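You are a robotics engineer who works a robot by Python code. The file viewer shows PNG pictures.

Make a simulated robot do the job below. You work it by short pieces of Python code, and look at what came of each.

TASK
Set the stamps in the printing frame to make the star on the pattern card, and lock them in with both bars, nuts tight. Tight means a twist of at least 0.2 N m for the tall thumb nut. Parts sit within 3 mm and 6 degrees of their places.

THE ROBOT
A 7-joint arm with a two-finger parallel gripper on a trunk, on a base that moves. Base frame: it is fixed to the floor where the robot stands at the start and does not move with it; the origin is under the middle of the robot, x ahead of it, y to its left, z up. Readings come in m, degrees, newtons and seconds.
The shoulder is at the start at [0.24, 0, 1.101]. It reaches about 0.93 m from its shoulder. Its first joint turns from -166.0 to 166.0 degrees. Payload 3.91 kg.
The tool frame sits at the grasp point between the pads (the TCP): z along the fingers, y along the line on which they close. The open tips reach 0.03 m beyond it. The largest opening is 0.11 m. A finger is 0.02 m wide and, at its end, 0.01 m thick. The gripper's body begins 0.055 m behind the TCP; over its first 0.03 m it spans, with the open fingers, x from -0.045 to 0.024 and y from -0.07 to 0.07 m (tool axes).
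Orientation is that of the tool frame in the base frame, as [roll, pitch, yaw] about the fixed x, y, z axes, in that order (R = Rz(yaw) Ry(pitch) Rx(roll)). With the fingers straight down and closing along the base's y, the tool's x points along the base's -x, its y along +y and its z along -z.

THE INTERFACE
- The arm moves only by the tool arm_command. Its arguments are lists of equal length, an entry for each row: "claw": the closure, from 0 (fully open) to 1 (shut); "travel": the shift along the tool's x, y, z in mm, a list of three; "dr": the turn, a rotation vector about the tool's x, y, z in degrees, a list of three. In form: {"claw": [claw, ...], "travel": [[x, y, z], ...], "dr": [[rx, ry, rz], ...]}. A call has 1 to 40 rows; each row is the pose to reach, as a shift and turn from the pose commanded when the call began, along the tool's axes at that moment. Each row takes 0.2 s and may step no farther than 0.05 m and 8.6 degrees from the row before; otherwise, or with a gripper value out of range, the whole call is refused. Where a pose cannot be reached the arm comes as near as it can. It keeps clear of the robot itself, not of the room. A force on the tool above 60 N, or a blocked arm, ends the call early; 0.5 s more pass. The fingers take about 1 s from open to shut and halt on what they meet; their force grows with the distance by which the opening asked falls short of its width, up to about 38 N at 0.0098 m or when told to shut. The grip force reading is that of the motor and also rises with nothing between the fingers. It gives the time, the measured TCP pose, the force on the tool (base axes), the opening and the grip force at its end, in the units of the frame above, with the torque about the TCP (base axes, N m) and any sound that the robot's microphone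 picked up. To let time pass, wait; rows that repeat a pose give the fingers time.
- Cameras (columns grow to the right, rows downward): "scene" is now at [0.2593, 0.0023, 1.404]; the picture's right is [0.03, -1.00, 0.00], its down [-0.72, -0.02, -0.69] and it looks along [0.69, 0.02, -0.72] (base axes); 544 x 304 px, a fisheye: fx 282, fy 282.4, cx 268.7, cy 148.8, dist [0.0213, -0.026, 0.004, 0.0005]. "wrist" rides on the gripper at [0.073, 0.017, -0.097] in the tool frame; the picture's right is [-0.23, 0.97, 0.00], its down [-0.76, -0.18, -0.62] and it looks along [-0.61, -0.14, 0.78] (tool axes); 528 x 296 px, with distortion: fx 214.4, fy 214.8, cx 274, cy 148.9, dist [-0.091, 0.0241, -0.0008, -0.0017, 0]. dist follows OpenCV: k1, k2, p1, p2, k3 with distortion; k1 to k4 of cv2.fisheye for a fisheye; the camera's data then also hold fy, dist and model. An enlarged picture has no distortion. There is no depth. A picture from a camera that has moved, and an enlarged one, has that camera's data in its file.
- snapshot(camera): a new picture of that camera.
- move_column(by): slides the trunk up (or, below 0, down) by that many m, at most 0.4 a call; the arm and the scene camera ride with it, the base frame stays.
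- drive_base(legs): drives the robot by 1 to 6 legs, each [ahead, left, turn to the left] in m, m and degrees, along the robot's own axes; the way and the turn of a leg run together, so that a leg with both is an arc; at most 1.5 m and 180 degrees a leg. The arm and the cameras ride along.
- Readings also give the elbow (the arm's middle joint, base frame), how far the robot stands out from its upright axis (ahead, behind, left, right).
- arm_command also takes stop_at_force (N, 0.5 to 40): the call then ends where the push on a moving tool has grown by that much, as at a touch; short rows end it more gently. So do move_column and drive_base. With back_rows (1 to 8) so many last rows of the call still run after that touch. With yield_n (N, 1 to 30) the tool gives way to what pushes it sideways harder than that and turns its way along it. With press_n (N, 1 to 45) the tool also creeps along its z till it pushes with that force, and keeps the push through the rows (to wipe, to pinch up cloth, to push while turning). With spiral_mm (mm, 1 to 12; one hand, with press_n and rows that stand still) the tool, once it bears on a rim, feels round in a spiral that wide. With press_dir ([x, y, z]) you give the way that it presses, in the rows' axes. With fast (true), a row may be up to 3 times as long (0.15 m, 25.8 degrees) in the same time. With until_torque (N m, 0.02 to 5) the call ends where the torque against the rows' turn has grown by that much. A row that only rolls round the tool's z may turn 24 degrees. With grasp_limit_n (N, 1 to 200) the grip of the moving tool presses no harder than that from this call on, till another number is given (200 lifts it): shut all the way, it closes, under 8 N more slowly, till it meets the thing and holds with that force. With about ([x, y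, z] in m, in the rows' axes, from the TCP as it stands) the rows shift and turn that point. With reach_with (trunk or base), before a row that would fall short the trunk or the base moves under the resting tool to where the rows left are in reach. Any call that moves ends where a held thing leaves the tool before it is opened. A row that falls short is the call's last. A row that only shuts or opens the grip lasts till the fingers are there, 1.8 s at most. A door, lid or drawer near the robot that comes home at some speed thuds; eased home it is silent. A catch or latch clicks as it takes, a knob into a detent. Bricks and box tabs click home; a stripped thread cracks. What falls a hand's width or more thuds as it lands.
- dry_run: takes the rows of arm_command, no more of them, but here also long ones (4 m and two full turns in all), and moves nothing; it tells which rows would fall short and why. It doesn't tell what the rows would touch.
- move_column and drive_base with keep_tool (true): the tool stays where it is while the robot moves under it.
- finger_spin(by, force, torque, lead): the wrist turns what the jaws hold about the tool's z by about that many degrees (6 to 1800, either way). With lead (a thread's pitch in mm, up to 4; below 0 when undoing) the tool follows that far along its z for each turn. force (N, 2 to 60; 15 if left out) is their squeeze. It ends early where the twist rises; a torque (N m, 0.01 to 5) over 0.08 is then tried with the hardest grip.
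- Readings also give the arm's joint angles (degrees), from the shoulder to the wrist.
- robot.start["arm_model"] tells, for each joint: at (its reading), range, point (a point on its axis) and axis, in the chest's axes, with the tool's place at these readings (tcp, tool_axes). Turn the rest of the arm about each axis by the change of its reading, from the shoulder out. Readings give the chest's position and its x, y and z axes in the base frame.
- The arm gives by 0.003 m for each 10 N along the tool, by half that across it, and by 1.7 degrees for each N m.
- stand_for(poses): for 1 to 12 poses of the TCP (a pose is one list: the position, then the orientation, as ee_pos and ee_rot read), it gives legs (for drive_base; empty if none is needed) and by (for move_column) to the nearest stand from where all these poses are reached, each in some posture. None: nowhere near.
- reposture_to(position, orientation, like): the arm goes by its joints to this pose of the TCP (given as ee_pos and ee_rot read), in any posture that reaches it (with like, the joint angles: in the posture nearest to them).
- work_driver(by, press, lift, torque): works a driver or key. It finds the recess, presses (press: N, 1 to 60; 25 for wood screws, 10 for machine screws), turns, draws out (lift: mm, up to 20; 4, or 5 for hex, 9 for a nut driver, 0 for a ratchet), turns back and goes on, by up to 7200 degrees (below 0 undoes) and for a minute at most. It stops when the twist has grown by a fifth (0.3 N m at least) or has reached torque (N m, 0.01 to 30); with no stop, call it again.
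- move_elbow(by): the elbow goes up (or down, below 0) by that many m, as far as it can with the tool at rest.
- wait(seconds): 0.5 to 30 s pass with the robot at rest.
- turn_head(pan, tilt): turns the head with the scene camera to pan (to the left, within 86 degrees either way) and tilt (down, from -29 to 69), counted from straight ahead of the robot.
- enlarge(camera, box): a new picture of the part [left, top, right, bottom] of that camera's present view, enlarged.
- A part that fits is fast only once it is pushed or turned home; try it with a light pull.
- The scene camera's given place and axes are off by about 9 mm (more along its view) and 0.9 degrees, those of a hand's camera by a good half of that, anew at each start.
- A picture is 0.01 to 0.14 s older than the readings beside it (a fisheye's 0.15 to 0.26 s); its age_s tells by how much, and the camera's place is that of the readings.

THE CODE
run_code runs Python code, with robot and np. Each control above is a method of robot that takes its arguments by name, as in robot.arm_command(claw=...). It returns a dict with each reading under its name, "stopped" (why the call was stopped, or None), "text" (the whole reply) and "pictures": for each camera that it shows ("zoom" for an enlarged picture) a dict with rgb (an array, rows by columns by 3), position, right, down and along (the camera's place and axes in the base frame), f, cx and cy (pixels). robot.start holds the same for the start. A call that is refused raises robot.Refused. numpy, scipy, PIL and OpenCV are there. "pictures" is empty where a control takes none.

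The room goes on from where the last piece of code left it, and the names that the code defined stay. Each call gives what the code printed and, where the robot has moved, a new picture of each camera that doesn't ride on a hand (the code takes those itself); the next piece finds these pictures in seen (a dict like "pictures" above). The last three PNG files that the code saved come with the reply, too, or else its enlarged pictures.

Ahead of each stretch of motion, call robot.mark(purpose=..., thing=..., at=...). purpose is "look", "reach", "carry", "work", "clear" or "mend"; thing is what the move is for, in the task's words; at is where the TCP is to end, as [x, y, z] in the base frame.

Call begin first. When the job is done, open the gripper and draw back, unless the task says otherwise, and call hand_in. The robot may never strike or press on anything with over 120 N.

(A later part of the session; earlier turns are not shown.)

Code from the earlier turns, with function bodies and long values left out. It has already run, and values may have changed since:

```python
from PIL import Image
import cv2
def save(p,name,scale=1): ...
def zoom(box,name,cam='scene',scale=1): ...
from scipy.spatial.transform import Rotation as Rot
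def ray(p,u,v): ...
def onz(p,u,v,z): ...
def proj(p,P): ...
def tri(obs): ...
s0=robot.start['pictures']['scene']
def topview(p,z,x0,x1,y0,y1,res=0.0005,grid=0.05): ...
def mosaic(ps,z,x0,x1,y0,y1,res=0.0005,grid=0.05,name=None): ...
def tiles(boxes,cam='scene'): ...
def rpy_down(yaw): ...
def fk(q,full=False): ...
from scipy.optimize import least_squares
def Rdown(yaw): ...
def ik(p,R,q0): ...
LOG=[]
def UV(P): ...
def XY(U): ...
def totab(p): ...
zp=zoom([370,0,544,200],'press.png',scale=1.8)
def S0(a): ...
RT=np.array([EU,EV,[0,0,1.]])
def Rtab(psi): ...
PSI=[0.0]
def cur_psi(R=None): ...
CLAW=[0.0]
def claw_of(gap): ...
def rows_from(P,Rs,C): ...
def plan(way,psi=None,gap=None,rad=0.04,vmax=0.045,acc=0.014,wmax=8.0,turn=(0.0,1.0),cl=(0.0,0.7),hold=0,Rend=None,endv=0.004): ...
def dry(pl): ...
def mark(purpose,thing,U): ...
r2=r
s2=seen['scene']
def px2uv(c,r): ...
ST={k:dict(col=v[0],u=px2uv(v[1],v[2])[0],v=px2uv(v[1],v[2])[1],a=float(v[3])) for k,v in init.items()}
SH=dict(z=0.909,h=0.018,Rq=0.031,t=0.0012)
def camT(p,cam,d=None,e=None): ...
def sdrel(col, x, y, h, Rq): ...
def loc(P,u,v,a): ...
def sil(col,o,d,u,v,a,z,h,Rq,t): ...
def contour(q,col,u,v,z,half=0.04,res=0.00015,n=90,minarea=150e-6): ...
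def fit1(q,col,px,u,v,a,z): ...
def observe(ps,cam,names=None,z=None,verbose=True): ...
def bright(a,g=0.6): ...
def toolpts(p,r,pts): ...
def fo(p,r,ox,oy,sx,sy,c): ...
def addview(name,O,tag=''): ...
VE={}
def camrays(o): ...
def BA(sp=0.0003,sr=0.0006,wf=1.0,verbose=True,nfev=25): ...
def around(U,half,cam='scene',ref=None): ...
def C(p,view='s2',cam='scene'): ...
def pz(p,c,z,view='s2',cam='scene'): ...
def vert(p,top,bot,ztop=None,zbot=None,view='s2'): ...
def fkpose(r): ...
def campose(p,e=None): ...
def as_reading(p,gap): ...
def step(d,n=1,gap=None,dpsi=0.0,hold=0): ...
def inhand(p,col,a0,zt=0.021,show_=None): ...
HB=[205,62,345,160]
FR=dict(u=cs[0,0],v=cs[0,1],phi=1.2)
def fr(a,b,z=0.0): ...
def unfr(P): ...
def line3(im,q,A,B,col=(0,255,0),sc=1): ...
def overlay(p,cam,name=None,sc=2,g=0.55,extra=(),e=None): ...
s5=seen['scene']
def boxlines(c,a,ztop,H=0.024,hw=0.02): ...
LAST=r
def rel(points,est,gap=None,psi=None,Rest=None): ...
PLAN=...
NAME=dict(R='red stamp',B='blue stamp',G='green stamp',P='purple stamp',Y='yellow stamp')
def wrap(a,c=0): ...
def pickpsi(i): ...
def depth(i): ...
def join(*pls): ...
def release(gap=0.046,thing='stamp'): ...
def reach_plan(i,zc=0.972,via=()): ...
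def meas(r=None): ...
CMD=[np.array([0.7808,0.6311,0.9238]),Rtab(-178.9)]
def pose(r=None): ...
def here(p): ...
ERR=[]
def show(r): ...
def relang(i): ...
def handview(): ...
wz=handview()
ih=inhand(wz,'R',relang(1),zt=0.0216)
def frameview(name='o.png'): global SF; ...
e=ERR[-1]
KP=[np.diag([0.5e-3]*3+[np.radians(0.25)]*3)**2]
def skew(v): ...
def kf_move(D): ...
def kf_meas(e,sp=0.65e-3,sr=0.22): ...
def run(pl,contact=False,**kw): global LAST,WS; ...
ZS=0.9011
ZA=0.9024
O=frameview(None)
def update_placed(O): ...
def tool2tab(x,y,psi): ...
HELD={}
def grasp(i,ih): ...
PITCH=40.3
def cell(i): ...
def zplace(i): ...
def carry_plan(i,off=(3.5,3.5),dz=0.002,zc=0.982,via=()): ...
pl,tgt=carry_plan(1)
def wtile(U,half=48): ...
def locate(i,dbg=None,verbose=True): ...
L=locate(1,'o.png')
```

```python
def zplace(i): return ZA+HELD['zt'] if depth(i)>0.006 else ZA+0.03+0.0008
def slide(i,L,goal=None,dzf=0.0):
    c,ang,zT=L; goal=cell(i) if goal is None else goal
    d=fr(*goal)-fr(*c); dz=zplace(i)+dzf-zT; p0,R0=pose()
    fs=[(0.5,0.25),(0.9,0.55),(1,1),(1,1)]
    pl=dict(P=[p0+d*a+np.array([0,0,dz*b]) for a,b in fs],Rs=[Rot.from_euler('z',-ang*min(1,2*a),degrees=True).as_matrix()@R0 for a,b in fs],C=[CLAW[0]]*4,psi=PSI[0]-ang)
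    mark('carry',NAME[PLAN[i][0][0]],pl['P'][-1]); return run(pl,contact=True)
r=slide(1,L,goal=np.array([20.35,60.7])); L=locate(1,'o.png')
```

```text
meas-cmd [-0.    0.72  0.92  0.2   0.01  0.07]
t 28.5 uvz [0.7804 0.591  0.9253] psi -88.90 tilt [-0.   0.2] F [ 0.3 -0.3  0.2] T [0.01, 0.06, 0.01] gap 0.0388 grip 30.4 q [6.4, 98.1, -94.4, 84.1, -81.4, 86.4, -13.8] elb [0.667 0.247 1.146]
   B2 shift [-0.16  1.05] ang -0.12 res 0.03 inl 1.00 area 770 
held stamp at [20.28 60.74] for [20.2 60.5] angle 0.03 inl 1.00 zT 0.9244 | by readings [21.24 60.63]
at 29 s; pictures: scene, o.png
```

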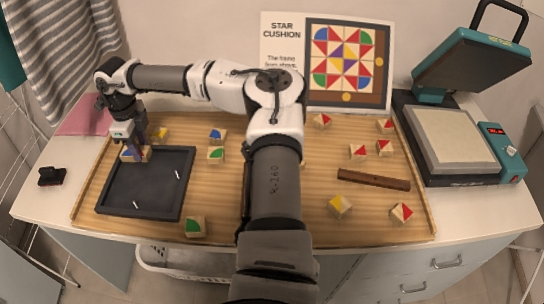

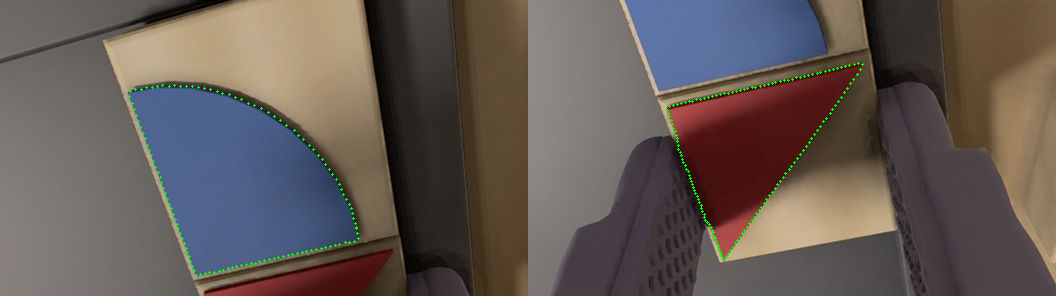

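```python
def let_go(i):
    k=PLAN[i][0]; mark('clear',NAME[k[0]],pose()[0]); run(step([0,0,0],gap=0.046),contact=True)
    P=fr(*cell(i)); ST[k].update(u=P[0],v=P[1],a=PLAN[i][3]+FR['phi'],z=ZS,placed=True)
def reach(i,**kw):
    pl,tgt=reach_plan(i,**kw); t=robot.dry_run(**rows_from(pl['P'],pl['Rs'],pl['C']))['text']
    assert t.startswith('every row is in reach'),t
    mark('reach',NAME[PLAN[i][0][0]],tgt); r=run(pl); assert r['stopped'] is None
    return r
def grasp(i):
    k=PLAN[i][0]; zt=0.03-SH['t']-depth(i)
    zT=0.5*(here(WS)[0][2]+pose()[0][2]); znow=zT-0.8972
    ih=inhand(handview(),k[0],relang(i),zt=znow,fixed=True); print('  height of TCP over the relief %.2f, wanted %.2f'%(znow*1e3,zt*1e3))
    d=tool2tab(ih[0]*1e-3,ih[1]*1e-3,cur_psi()); d[2]=zt-znow
    assert np.abs(d).max()<0.005 and abs(wrap(ih[2]-relang(i)))<4
    mark('reach',NAME[k[0]],pose()[0]+d)
    r=run(step(d,gap=0.031,hold=1),contact=True)
    zt=0.7*zt+0.3*(here(WS)[0][2]-0.8972)
    ih=inhand(handview(),k[0],relang(i),zt=zt,fixed=True); HELD.update(ih=ih,i=i,zt=zt)
    assert 0.036<r['finger_gap']<0.042 and r['grip_force']>12
def inhand(p,col,a0,zt=0.021,fixed=False):
    P,R=campose(p); q=camT(p,'wrist')
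    A=Rtab(0)@R.T; qq=dict(q,position=A@(q['position']-P),right=A@q['right'],down=A@q['down'],along=A@q['along'])
    px,frac,area=contour(qq,col,0,0,-zt,half=0.035,res=0.0001,n=150); d=ray(qq,px[:,0],px[:,1]); o=qq['position']
    F=lambda x:sil(col,o,d,x[0]*1e-3,x[1]*1e-3,x[2],-x[3]*1e-3,SH['h'],SH['Rq'],SH['t'])*1e3
    s=least_squares(F,[0,0,a0,zt*1e3],loss='soft_l1',f_scale=0.5); s=least_squares(F,s.x,loss='cauchy',f_scale=0.15)
    s2=least_squares(lambda x:F(np.r_[x,zt*1e3]),s.x[:3],loss='cauchy',f_scale=0.15)
    print('  in hand: free z',s.x.round(2),'inl',(np.abs(s.fun)<0.4).mean().round(2),'| z %.2f'%(zt*1e3),s2.x.round(2))
    return np.r_[s2.x,zt*1e3] if fixed else s.x
def carry(i,**kw):
    pl,tgt=carry_plan(i,**kw); t=robot.dry_run(**rows_from(pl['P'],pl['Rs'],pl['C']))['text']
    assert t.startswith('every row is in reach'),t
    mark('carry',NAME[PLAN[i][0][0]],tgt); r=run(pl); assert r['stopped'] is None
    return r
let_go(1); reach(2); O=frameview('o.png'); update_placed(O); save(WS,'w.png',2)
```

```text
meas-cmd [0.   0.72 0.87 0.2  0.01 0.07]
t 29.3 uvz [0.7804 0.591  0.9252] psi -88.90 tilt [-0.   0.2] F [-0.4 -0.3  1. ] T [0.01, 0.02, 0.01] gap 0.0459 grip 0.1 q [6.4, 98.1, -94.4, 84.1, -81.5, 86.4, -13.8] elb [0.667 0.247 1.146]
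   >> mean force: [0.04, 0.14, -0.36]
meas-cmd [-0.6   0.7   0.67 -0.11  0.04  0.05]
t 33.2 uvz [0.8206 0.0327 0.9198] psi -91.20 tilt [-0.1 -0.2] F [-0.1 -0.4 -0.4] T [0.03, -0.01, -0.02] gap 0.0536 grip 0.1 q [68.7, 94.5, -90.7, 90.6, -85.6, 89.3, -66.6] elb [ 0.474 -0.071  1.124]
R4 frame pos [20.09 60.71] angle 0.06 res 0.09 1.00
B2 frame pos [20.39 20.37] angle 0.04 res 0.06 1.00
at 33 s; pictures: scene, o.png, w.png
```

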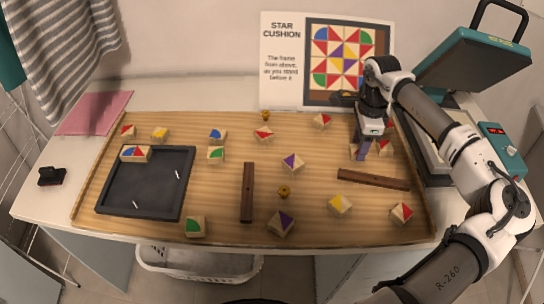

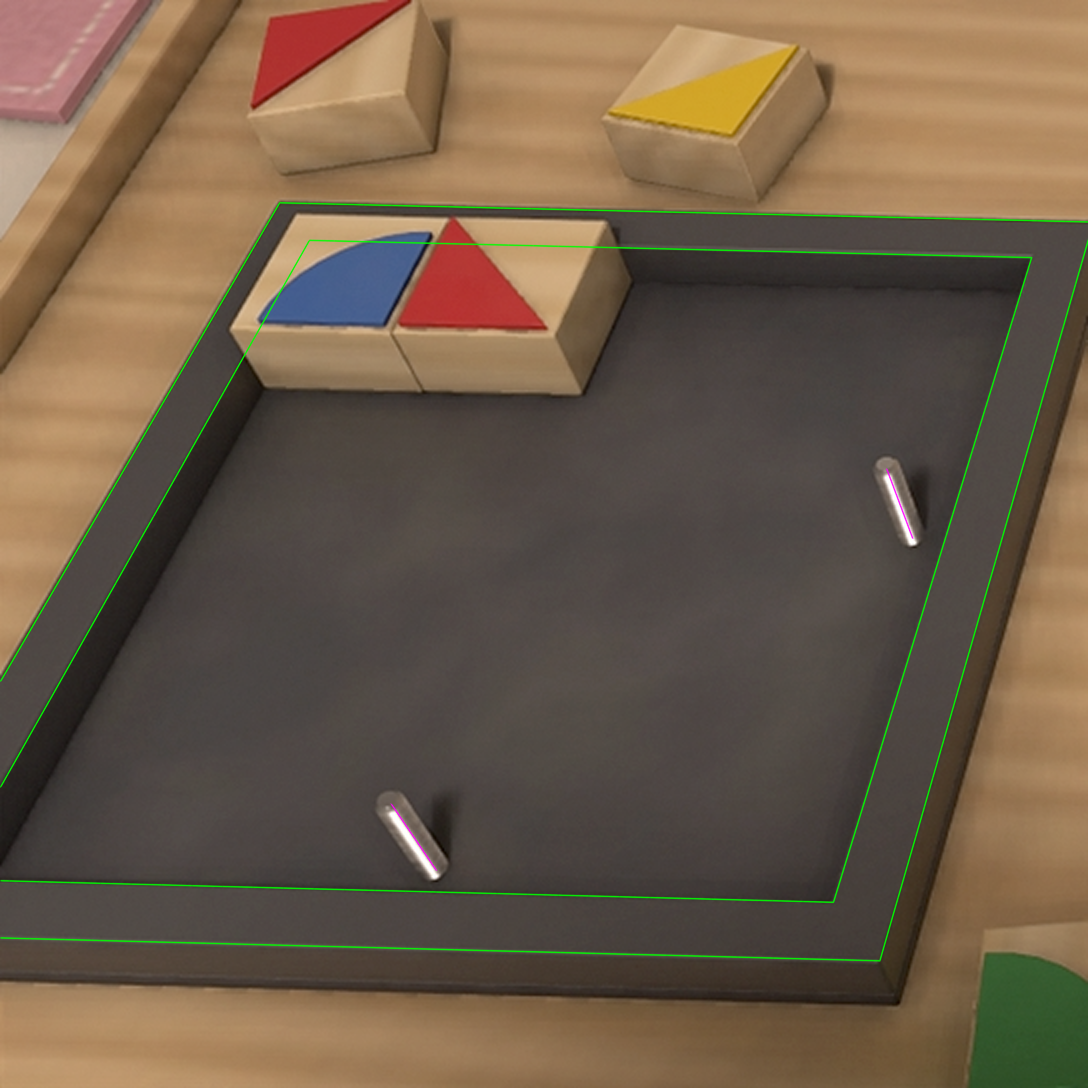

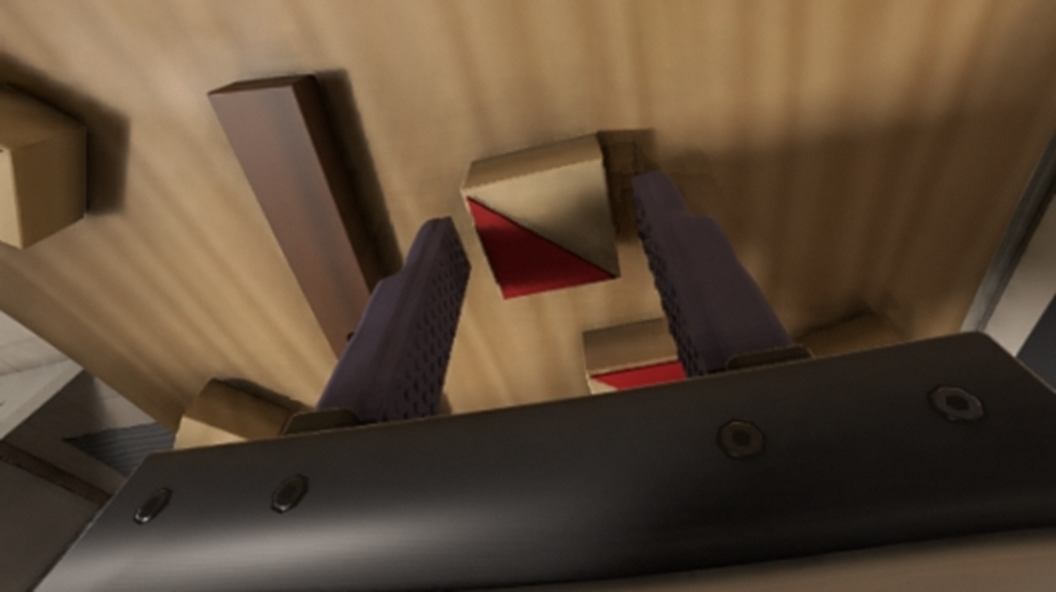

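```python
grasp(2); carry(2); L=locate(2)
assert np.abs(L[0]-cell(2)-3.5).max()<2.5
slide(2,L,goal=cell(2)+[0.1,0.15]); L=locate(2,'o.png')
```

```text
in hand: free z [  0.57  -0.04 -44.88  22.17] inl 0.97 | z 21.96 [  0.43  -0.01 -44.87]
  height of TCP over the relief 21.96, wanted 21.57
meas-cmd [-0.73 -0.22 -0.37 -0.07  0.01  0.03]
t 34.1 uvz [0.8207 0.0329 0.9179] psi -91.20 tilt [-0.1 -0.2] F [-0.5 -0.4 -0.2] T [-0.04, 0.0, 0.04] gap 0.039 grip 30.3 q [68.9, 94.5, -90.7, 90.8, -85.6, 89.3, -66.7] elb [ 0.475 -0.072  1.125]
  in hand: free z [  0.81  -0.05 -44.96  22.9 ] inl 0.87 | z 21.42 [ -0.23   0.16 -44.91]
meas-cmd [-0.84  1.41  0.25  0.18  0.18 -0.05]
t 37.9 uvz [0.7781 0.5478 0.9259] psi -89.00 tilt [-0.2  0.2] F [-0.4  0.4 -1.5] T [0.01, -0.02, 0.0] gap 0.039 grip 30.3 q [13.3, 98.6, -93.7, 90.7, -81.3, 86.1, -13.9] elb [0.664 0.204 1.152]
   R4 shift [-0.39  1.01] ang 0.01 res 0.02 inl 1.00 area 645 
held stamp at [ 23.79 103.42] for [ 20.2 100.8] angle 0.15 inl 1.00 zT 0.9260 | by readings [ 24.37 103.66]
meas-cmd [-0.17  0.94 -0.01  0.12  0.11  0.28]
t 38.8 uvz [0.7819 0.5514 0.9239] psi -88.70 tilt [-0.1  0.1] F [-1.8 -0.4  0.6] T [0.0, 0.04, -0.02] gap 0.039 grip 29.6 q [12.6, 98.3, -94.0, 89.5, -81.4, 86.1, -14.6] elb [0.666 0.209 1.15 ]
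   R4 shift [-0.16 -0.49] ang 0.03 res 0.04 inl 1.00 area 682 
held stamp at [ 19.99 100.85] for [ 20.2 100.8] angle 0.17 inl 0.99 zT 0.9237 | by readings [ 20.65 101.27]
at 39 s; pictures: scene, o.png
```

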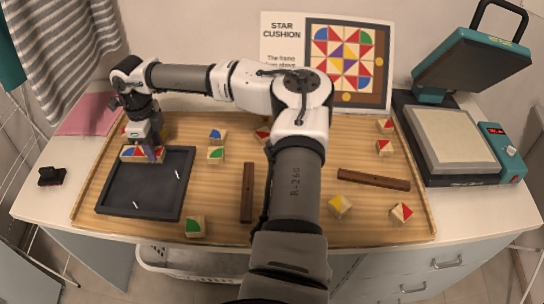

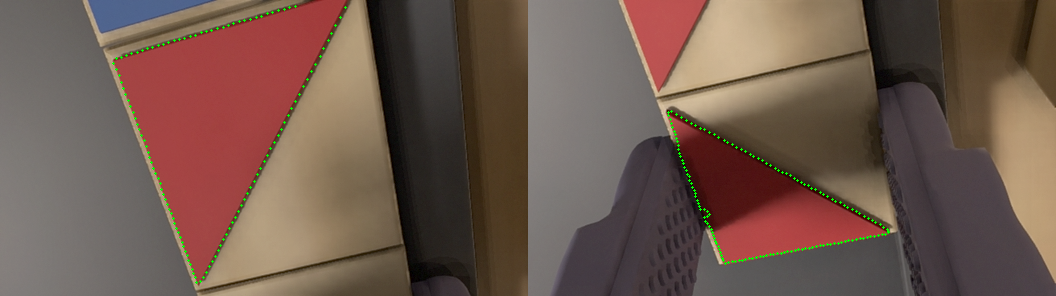

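```python
let_go(2); reach(3); O=frameview('o.png'); update_placed(O); save(WS,'w.png',2)
grasp(3); carry(3); L=locate(3)
assert np.abs(L[0]-cell(3)-3.5).max()<2.5
slide(3,L,goal=cell(3)+[0.1,0.1]); L=locate(3,'o2.png')
```

```text
meas-cmd [-0.53  1.15  0.53  0.09 -0.34  0.15]
t 39.6 uvz [0.7821 0.551  0.9243] psi -88.90 tilt [0.4  0.11] F [-0.  -0.4  0.1] T [-0.03, 0.0, 0.01] gap 0.0461 grip 0.1 q [12.7, 98.5, -94.1, 89.7, -81.7, 85.8, -14.4] elb [0.666 0.208 1.15 ]
   >> mean force: [-1.09, -0.01, -0.18]
meas-cmd [ 0.52 -1.59 -2.33  0.12 -0.21 -0.14]
t 42.0 uvz [0.5929 0.4    0.9159] psi -82.10 tilt [0.18 0.13] F [-0.2  0.8 -0.7] T [-0.01, 0.02, 0.01] gap 0.0538 grip 0.1 q [41.9, 99.9, -89.4, 138.7, -83.2, 82.9, -1.2] elb [0.6   0.042 1.163]
R4 frame pos [20.13 60.79] angle 0.05 res 0.08 0.80
B2 frame pos [20.42 20.43] angle -0.05 res 0.07 1.00
  in hand: free z [  -2.18   -0.01 -134.62   18.32] inl 1.0 | z 19.77 [  -1.52   -0.07 -134.38]
  height of TCP over the relief 19.77, wanted 21.57
meas-cmd [-0.56 -0.7  -0.41  0.14  0.   -0.19]
t 42.8 uvz [0.5913 0.4023 0.9182] psi -82.10 tilt [0.18 0.13] F [-0.3  0.3  1. ] T [0.01, -0.03, 0.04] gap 0.0386 grip 30.5 q [41.6, 100.0, -89.0, 138.5, -82.8, 83.0, -1.0] elb [0.597 0.042 1.163]
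  in hand: free z [  -0.47    0.19 -135.46   19.97] inl 0.93 | z 21.65 [   0.29    0.22 -134.95]
meas-cmd [ 0.44 -0.45 -0.08 -0.12 -0.16 -0.16]
t 45.2 uvz [0.7806 0.5061 0.9262] psi -89.00 tilt [ 0.2 -0.1] F [-0.8  0.5 -1. ] T [0.01, 0.01, -0.02] gap 0.0386 grip 30.6 q [19.2, 99.0, -93.6, 95.4, -81.4, 85.8, -15.1] elb [0.659 0.168 1.153]
   R5 shift [-0.27 -0.01] ang 0.00 res 0.03 inl 1.00 area 687 
held stamp at [ 23.08 144.61] for [ 20.2 141.1] angle -0.41 inl 1.00 zT 0.9260 | by readings [ 23.65 144.59]
meas-cmd [-0.32  0.73 -0.91 -0.11 -0.09 -0.14]
t 46.1 uvz [0.7818 0.511  0.9234] psi -88.60 tilt [ 0.1 -0.1] F [ 0.7 -0.6 -0.1] T [0.02, 0.02, -0.02] gap 0.0386 grip 30.8 q [18.5, 98.8, -93.8, 94.5, -81.6, 85.7, -15.8] elb [0.661 0.171 1.151]
   R5 shift [0.34 0.72] ang -0.03 res 0.06 inl 1.00 area 685 
held stamp at [ 20.75 141.28] for [ 20.2 141.1] angle 0.01 inl 1.00 zT 0.9236 | by readings [ 21.19 140.62]
at 46 s; pictures: scene, o.png, w.png, o2.png
```

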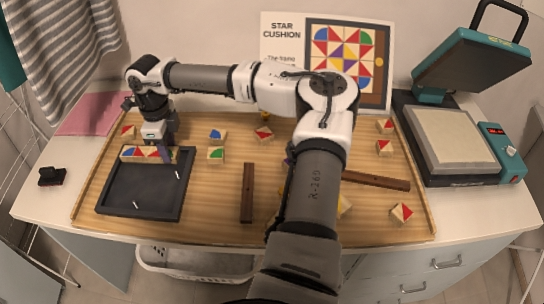

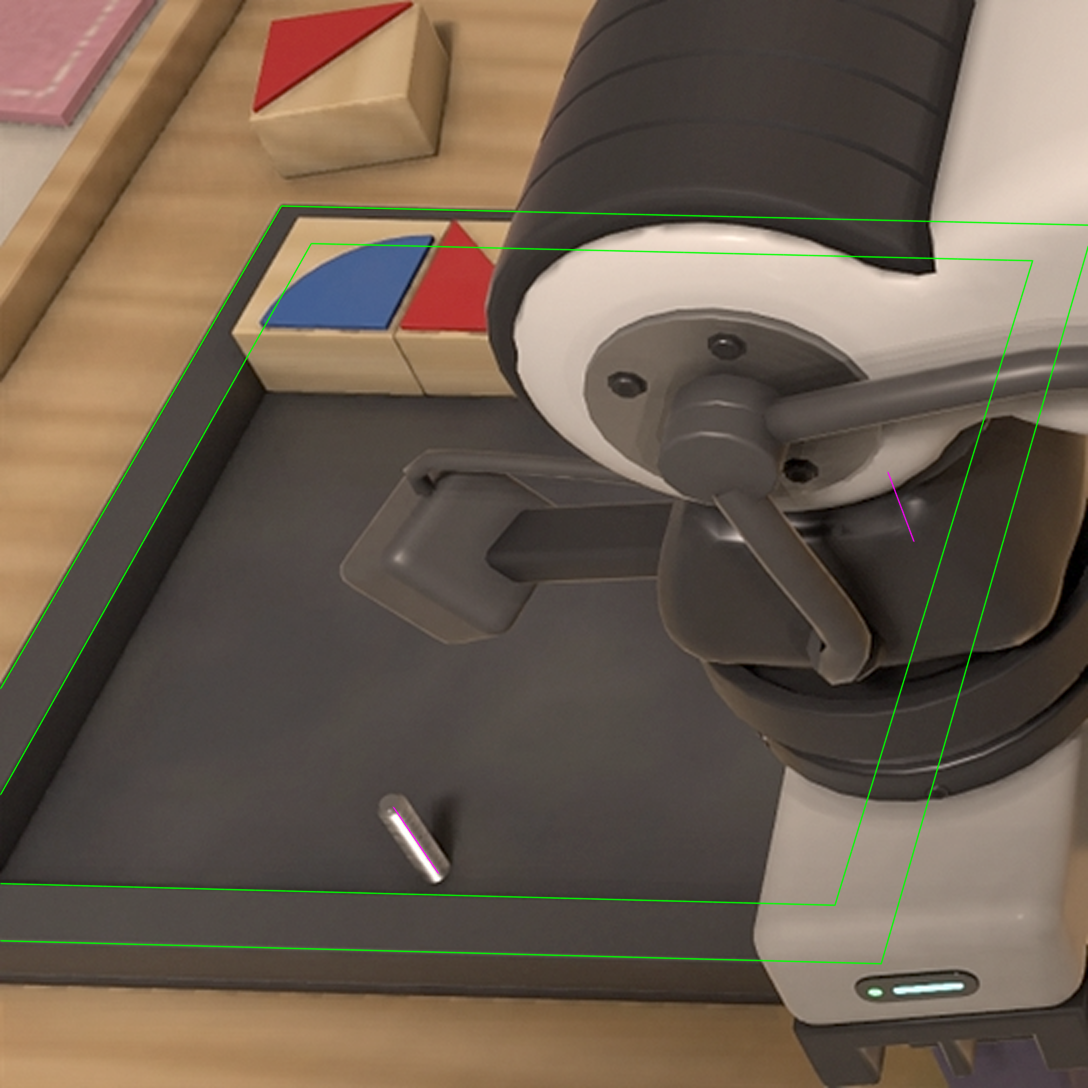

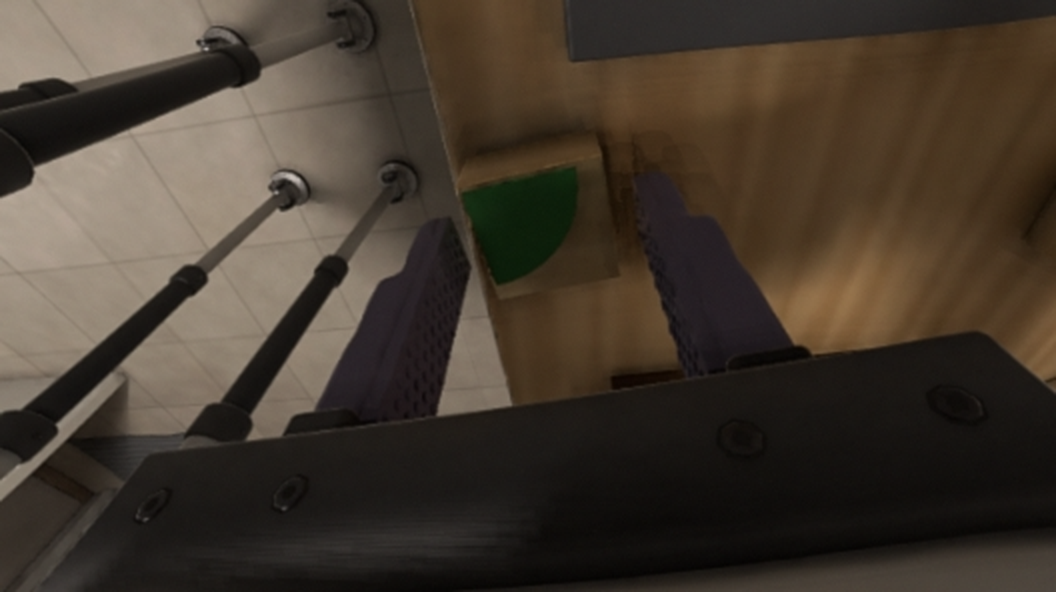

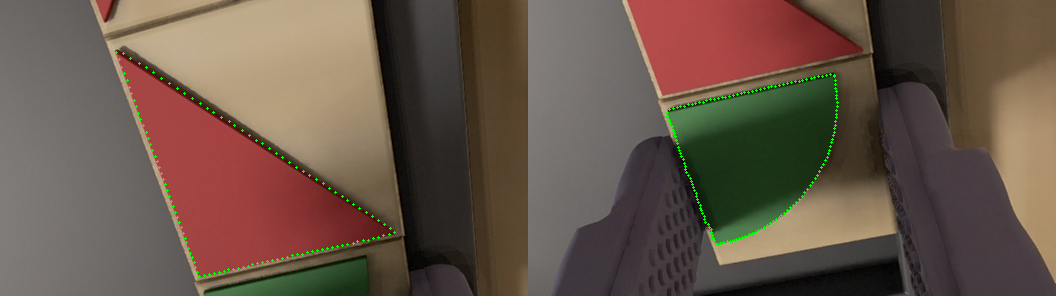

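```python
zp2=zoom([385,0,544,160],'press.png',scale=1.8)
def tri2(obs): return tri([(camT(p,'scene',None,VE.get(v)),a,b) for p,v,a,b in obs])
for nm,a,b in [('lid FL',(757,117),(340,388)),('lid BL',(626,318),(133,553)),('teal FL',(748,78),(327,355)),('teal BL',(622,275),(127,525))]:
    print(nm,tri2([(s0,'s0',240+a[0]/4-0.5,a[1]/4-0.5),(zp,'s1',b[0]/1.8,b[1]/1.8)]))
def armpts(r):
    p,R,pts,axs=fk(np.array(r['joint angles']),True); A=np.array(r['chest axes']).T
    return UV(np.array(r['chest position'])+pts@A.T),UV(axs@A.T)
pts,axs=armpts(LAST); print(pts,axs[5])
zz=around(pts[5],45,ref=s5); ex=[(pts[5]-axs[5]*0.08,pts[5]+axs[5]*0.08)]
for t in (-0.08,-0.06,-0.04,0,0.04,0.06,0.08): ex.append((pts[5]+axs[5]*t-[0,0,0.045],pts[5]+axs[5]*t+[0,0,0.045]))
overlay(zz,'scene','o.png',g=0.9,extra=ex,sc=1.8)
im=Image.fromarray(s2['rgb']).crop((320,0,480,140)).resize((160*6,140*6),Image.LANCZOS); im=np.array(im)
pts2,axs2=armpts(r2); q=camT(s2,'scene'); q=dict(q,cx=q['cx']-320)
for t in (-0.08,-0.06,-0.04,0,0.04,0.06,0.08): line3(im,q,pts2[5]+axs2[5]*t-[0,0,0.045],pts2[5]+axs2[5]*t+[0,0,0.045],(0,255,255),6)
Image.fromarray(im).save('o2.png')
```

```text
lid FL (array([ 0.8466, -0.1501,  1.2237]), [np.float64(0.00011630757018510127), np.float64(0.00011630757018531866)])
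lid BL (array([ 0.986 , -0.1484,  1.0068]), [np.float64(0.0009221921255146962), np.float64(0.0009221921255148452)])
teal FL (array([ 0.8729, -0.1477,  1.2365]), [np.float64(0.00015072826313133357), np.float64(0.00015072826313114774)])
teal BL (array([ 1.0087, -0.1417,  1.0277]), [np.float64(0.002205592691088292), np.float64(0.0022055926910881543)])
[[0.3097 0.2502 1.1995]
 [0.3097 0.2502 1.0995]
 [0.4111 0.2169 1.1161]
 [0.659  0.1725 1.1523]
 [0.7213 0.2755 1.1485]
 [0.7817 0.512  1.1297]
 [0.7817 0.5118 1.0597]] [-0.969   0.2471 -0.0018]
at 46 s; pictures: press.png, o.png, o2.png
```

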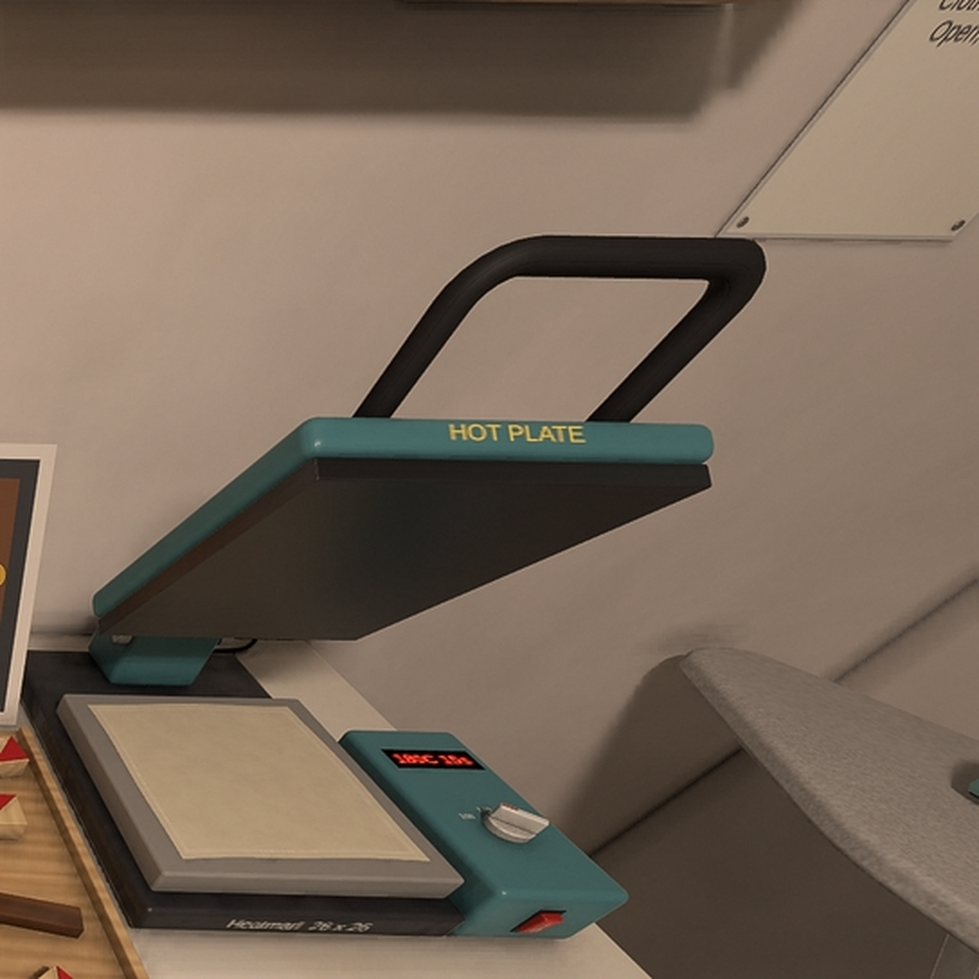

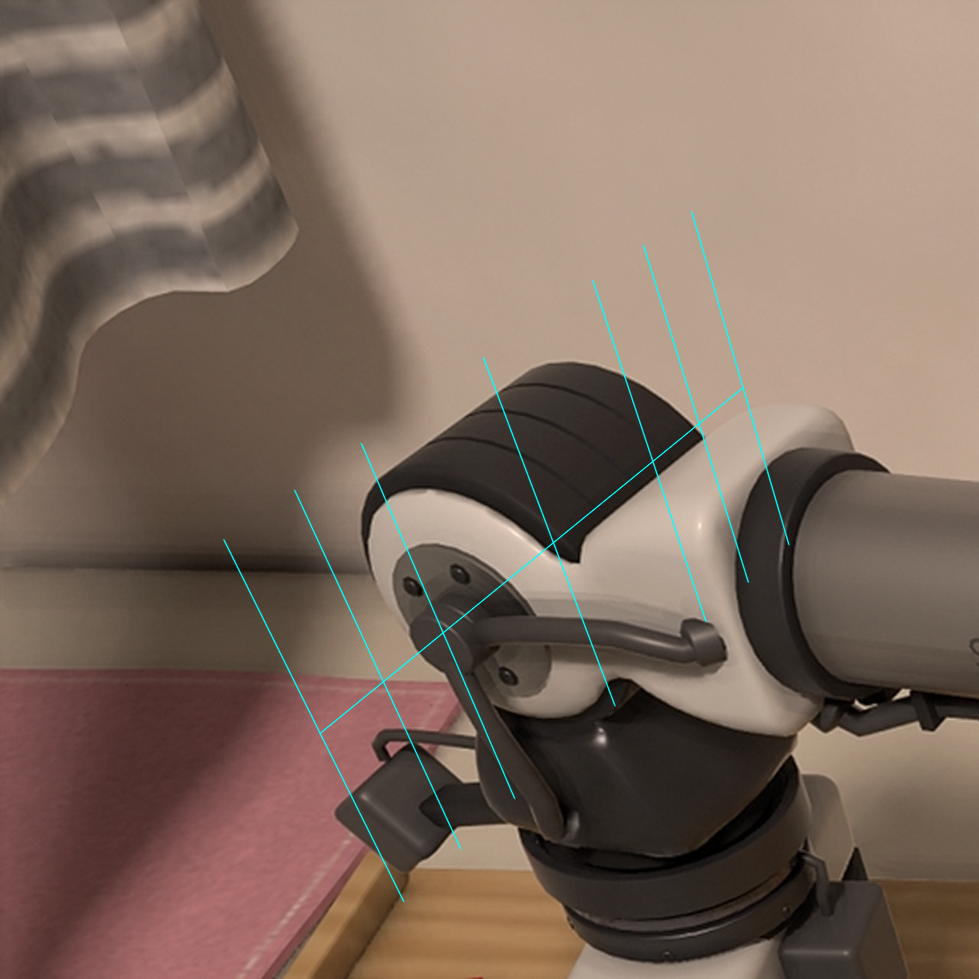

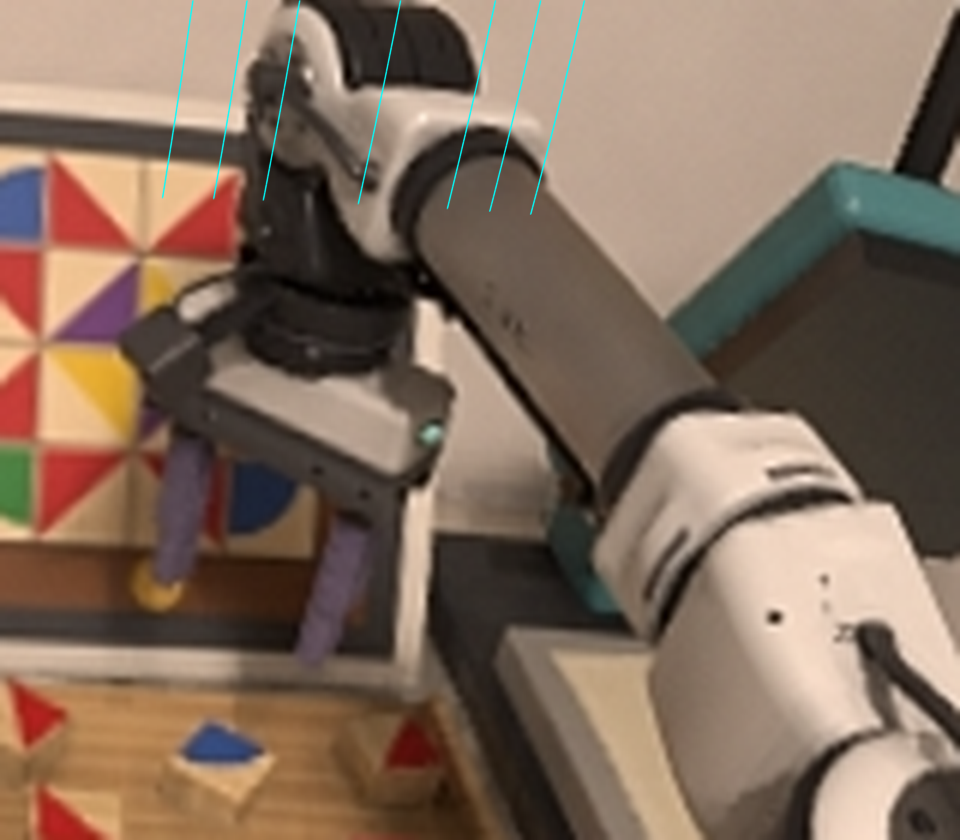

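```python
zn=zoom([470,0,544,60],'n.png',scale=1.2)
let_go(3); reach(4,via=[(0.90,0.10,0.975)]); O=frameview('o.png'); update_placed(O); save(WS,'w.png',2)
```

```text
meas-cmd [-0.35  0.68 -0.87 -0.11 -0.1  -0.14]
t 46.9 uvz [0.7818 0.511  0.9234] psi -88.60 tilt [ 0.1 -0.1] F [ 0.  -0.7  0.6] T [0.02, 0.04, 0.03] gap 0.046 grip 0.1 q [18.5, 98.8, -93.8, 94.5, -81.6, 85.7, -15.8] elb [0.661 0.171 1.151]
   >> mean force: [0.01, -0.35, -0.56]
meas-cmd [-0.03  0.06 -0.45  0.07  0.21 -0.16]
t 50.9 uvz [ 0.9305 -0.0735  0.9179] psi -77.30 tilt [-0.22  0.05] F [0.8 0.1 0. ] T [-0.01, 0.0, 0.03] gap 0.0541 grip 0.1 q [47.6, 93.2, -92.8, 39.4, -85.8, 90.9, -110.5] elb [0.583 0.01  1.118]
G2 frame pos [ 20.5  141.14] angle -0.32 res 0.05 1.00
R4 frame pos [20.02 60.75] angle 0.09 res 0.08 1.00
R5 frame pos [ 20.07 100.87] angle -0.10 res 0.07 1.00
B2 frame pos [20.34 20.43] angle -0.11 res 0.06 1.00
at 51 s; pictures: scene, n.png, o.png, w.png
```

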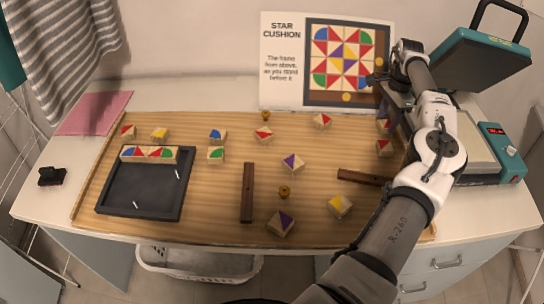

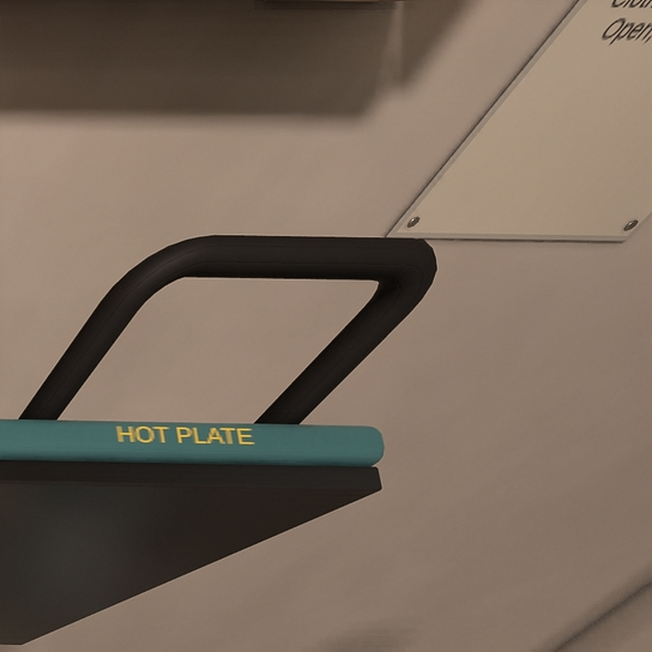

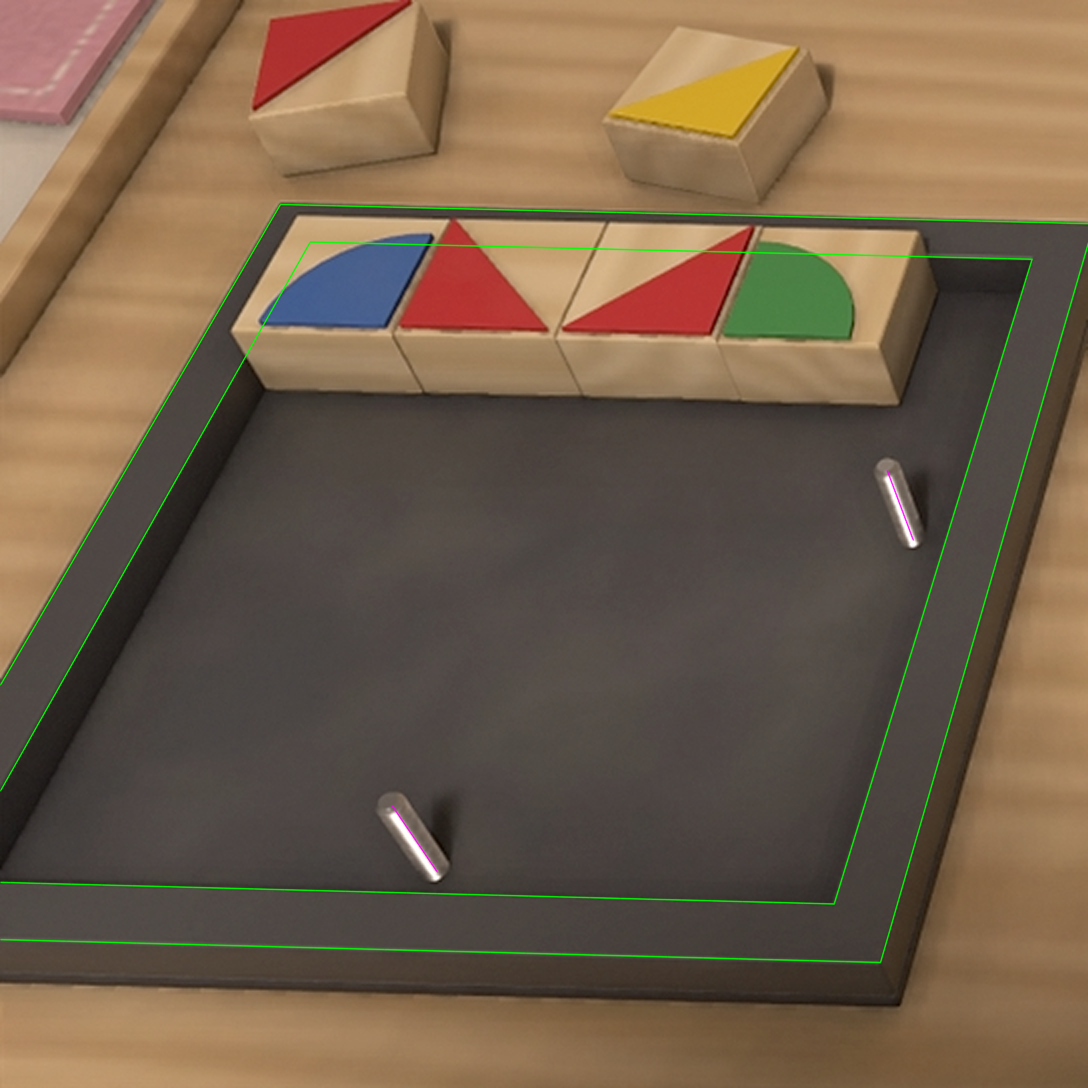

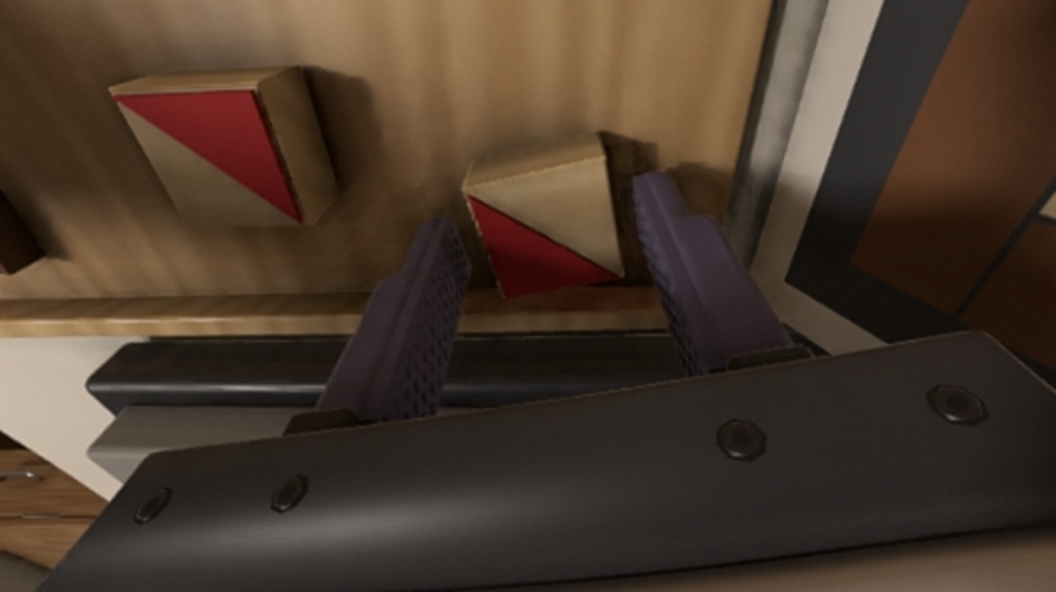

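```python
def carry_plan(i,off=(3.5,3.5),dz=0.002,zc=0.982,via=(),t0=0.022):
    k,rr,cc,at,pp=PLAN[i]; ih=HELD['ih']; psi=pp+FR['phi']-wrap(ih[2]-relang(i))
    c=cell(i)+off; tgt=fr(c[0],c[1],zplace(i)+dz)-tool2tab(ih[0]*1e-3,ih[1]*1e-3,psi)
    p0,_=pose(); L=np.hypot(*(tgt-p0)[:2])+0.11
    top=tgt+(fr(2,2)-fr(0,0)); top[2]=zc
    return plan([[p0[0],p0[1],zc]]+[list(v) for v in via]+[top,tgt],psi=psi,rad=[0.04]+[0.2]*len(via)+[0.03],turn=(t0/L,1-0.036/L),hold=1,endv=0.003),tgt
grasp(4); carry(4,t0=0.11); L=locate(4)
assert np.abs(L[0]-cell(4)-3.5).max()<2.5
slide(4,L,goal=cell(4)+[0.1,0.15]); L=locate(4,'o2.png'); save(WS,'w.png',2)
```

```text
in hand: free z [ -0.52   1.02 -45.1   20.48] inl 0.96 | z 21.10 [ -0.15   0.88 -45.02]
  height of TCP over the relief 21.10, wanted 21.57
meas-cmd [-0.18  0.33  0.03  0.01  0.17 -0.16]
t 51.5 uvz [ 0.9317 -0.0727  0.9193] psi -77.30 tilt [-0.22  0.05] F [-0.9 -0.4  0.4] T [-0.01, 0.02, -0.01] gap 0.0386 grip 30.2 q [47.2, 93.2, -92.8, 38.9, -85.8, 91.0, -110.7] elb [0.58  0.013 1.117]
  in hand: free z [ -0.54   0.25 -45.05  21.66] inl 0.91 | z 21.61 [ -0.56   0.26 -45.05]
meas-cmd [-0.21  0.39  0.56  0.06  0.24 -0.12]
t 56.4 uvz [0.7381 0.6272 0.926 ] psi 1.10 tilt [-0.3  -0.01] F [ 0.2  0.5 -0.2] T [-0.02, -0.02, -0.01] gap 0.0386 grip 30.3 q [2.5, 95.7, -91.4, 86.7, -83.9, 88.9, -96.7] elb [0.672 0.273 1.131]
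   R4 shift [-1.71  0.22] ang -0.08 res 0.06 inl 0.76 area 431 not used
   R5 shift [-1.79 -0.16] ang 0.12 res 0.06 inl 0.67 area 520 not used
   B2 shift [-1.9   0.32] ang 0.25 res 0.09 inl 1.00 area 799 
held stamp at [62.64 23.83] for [60.5 20.2] angle -0.02 inl 0.96 zT 0.9264 | by readings [63.56 23.73]
meas-cmd [ 0.25 -0.25  0.65  0.04  0.31 -0.17]
t 57.3 uvz [0.7408 0.6297 0.9245] psi 1.10 tilt [-0.3  -0.01] F [ 0.5 -0.3  0.3] T [0.03, 0.02, -0.01] gap 0.0386 grip 30.4 q [1.9, 95.5, -91.6, 85.9, -84.1, 88.8, -97.0] elb [0.666 0.277 1.135]
   R4 shift [-1.98  0.82] ang -0.04 res 0.05 inl 0.73 area 345 not used
   R5 shift [-1.89  0.83] ang 0.28 res 0.08 inl 0.81 area 670 
   B2 shift [-2.01  0.84] ang 0.10 res 0.04 inl 1.00 area 789 
held stamp at [60.5  21.05] for [60.5 20.2] angle 0.01 inl 0.97 zT 0.9241 | by readings [61.32 20.54]
at 57 s; pictures: scene, o2.png, w.png
```

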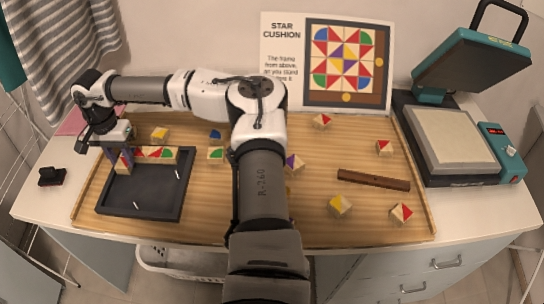

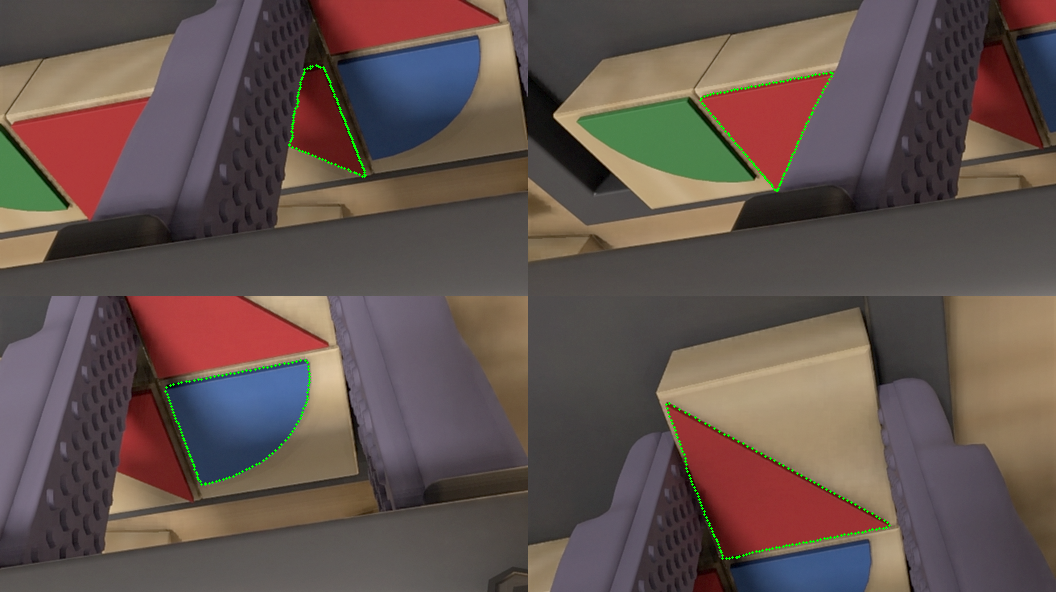

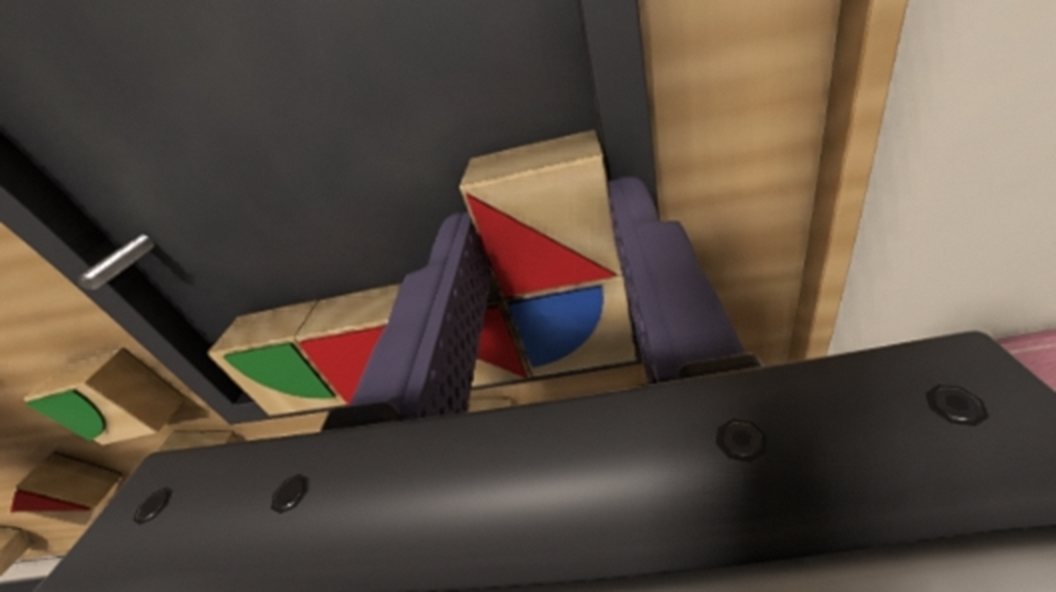

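```python
def handpose(dbg=None,verbose=True,rmax=0.16,zguess=None):
    P0,R0=campose(WS); zT=0.5*(here(WS)[0][2]+pose()[0][2]); e0=np.r_[0,0,0,0,0,zT-P0[2]]; obs=[]; ims=[]
    qW=camT(WS,'wrist',None,e0)
    for n,s in ST.items():
        if not s.get('placed') or np.hypot(s['u']-P0[0],s['v']-P0[1])>rmax: continue
        cc=np.array([s['u'],s['v']])+0.007*np.array([np.cos(np.radians(s['a'])),np.sin(np.radians(s['a']))])
        c=proj(qW,[cc[0],cc[1],ZS])[0]
        if not(12<c[0]<516 and 3<c[1]<200-0.15*(c[0]-264)): continue
        p=wtile([cc[0],cc[1],ZS],half=70); q=camT(p,'wrist',None,e0)
        o=contour(q,s['col'],cc[0],cc[1],ZS,half=0.036,res=0.00013,n=100,minarea=200e-6)
        if o is None: continue
        f=fit1(q,s['col'],o[0],s['u'],s['v'],s['a'],ZS); dd=(np.array(f[:2])-[s['u'],s['v']])*1e3
        if f[4]<0.55 or np.abs(dd).max()>4.5 or abs(wrap(f[2]-s['a']))>1.5: continue
        r=sil(s['col'],q['position'],ray(q,*o[0].T),*f[:3],ZS,SH['h'],SH['Rq'],SH['t']); keep=np.abs(r)<0.0004
        obs.append(dict(p=p,px=o[0][keep],s=s,n=n,dd=dd,inl=f[4]))
        im=p['rgb'].copy()
        for x in o[0][keep]: cv2.circle(im,tuple(int(round(t)) for t in x),1,(0,255,0),-1)
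        ims.append(im)
    def F(x):
        e=e0+x*1e-3; R=[]
        for o in obs:
            s=o['s']; q=camT(o['p'],'wrist',None,e); d=camrays(o)@np.stack([q['right'],q['down'],q['along']],0)
            R.append(np.arcsinh(sil(s['col'],q['position'],d,s['u'],s['v'],s['a'],ZS,SH['h'],SH['Rq'],SH['t'])/0.0002)*0.35)
        return np.concatenate(R+[x[:2]/1.2,[x[2]/2.0],x[3:5]/3,[x[5]/1.2]])
    x0=np.zeros(6)
    if obs: x0[3:5]=-np.median([o['dd'] for o in obs],0)
    s=least_squares(F,x0); e=e0+s.x*1e-3; sd=np.sqrt(np.diag(np.linalg.inv(s.jac.T@s.jac)))
    P,R=campose(WS,e)
    if verbose: print('  seen',[(o['n'],round(float(o['inl']),2)) for o in obs],'corr',s.x.round(2),'sd',sd.round(2),'cost %.1f'%s.cost,'TCP over reliefs %.2f (readings %.4f)'%((P[2]-ZS)*1e3,zT))
    return e,P,R,ims,len(obs)
def locate(i,dbg=None):
    k=PLAN[i][0]; e,P,R,ims,n=handpose()
    p=handview(); q=camT(p,'wrist',None,e); zh=P[2]-HELD['zt']
    a0=cur_psi(R)+relang(i); o=contour(q,k[0],P[0],P[1],zh,half=0.035,res=0.0001,n=150); f=fit1(q,k[0],o[0],P[0],P[1],a0,zh)
    im=p['rgb'].copy()
    for x in o[0]: cv2.circle(im,tuple(int(round(t)) for t in x),1,(0,255,0),-1)
    ims.append(im)
    if dbg: ims=(ims+[np.zeros_like(im)])[:len(ims)+len(ims)%2]; Image.fromarray(bright(np.vstack([np.hstack(ims[j:j+2]) for j in range(0,len(ims),2)]),0.7)).save(dbg)
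    # middle of the block, allowing for the hand's tilt
    c=np.array(f[:2])+R[:2,2]*0.012; ang=wrap(f[2]-FR['phi']-PLAN[i][3])
    print('held stamp at',unfr(c).round(2),'for',cell(i),'angle %.2f'%ang,'inl %.2f'%f[4],'| TCP',unfr(P).round(2),'by readings',unfr(0.5*(here(WS)[0]+pose()[0])).round(2))
    return unfr(c),ang,P[2]-ZS
L=locate(4,'o2.png'); inhand(handview(),'R',relang(4),zt=0.0216)
```

```text
seen [('G2', 0.79), ('R4', 0.72), ('R5', 0.98), ('B2', 1.0)] corr [-0.01  0.18 -0.95  1.89 -0.72 -1.19] sd [1.02 1.15 1.2  0.21 0.2  0.21] cost 6.9 TCP over reliefs 21.84 (readings 0.9241)
held stamp at [60.71 20.98] for [60.5 20.2] angle 0.03 inl 0.97 | TCP [59.83 21.22] by readings [61.32 20.54]
  in hand: free z [ -1.35   0.34 -44.85  20.54] inl 0.91 | z 21.60 [ -0.63   0.22 -44.93]
at 57 s; pictures: o2.png
```

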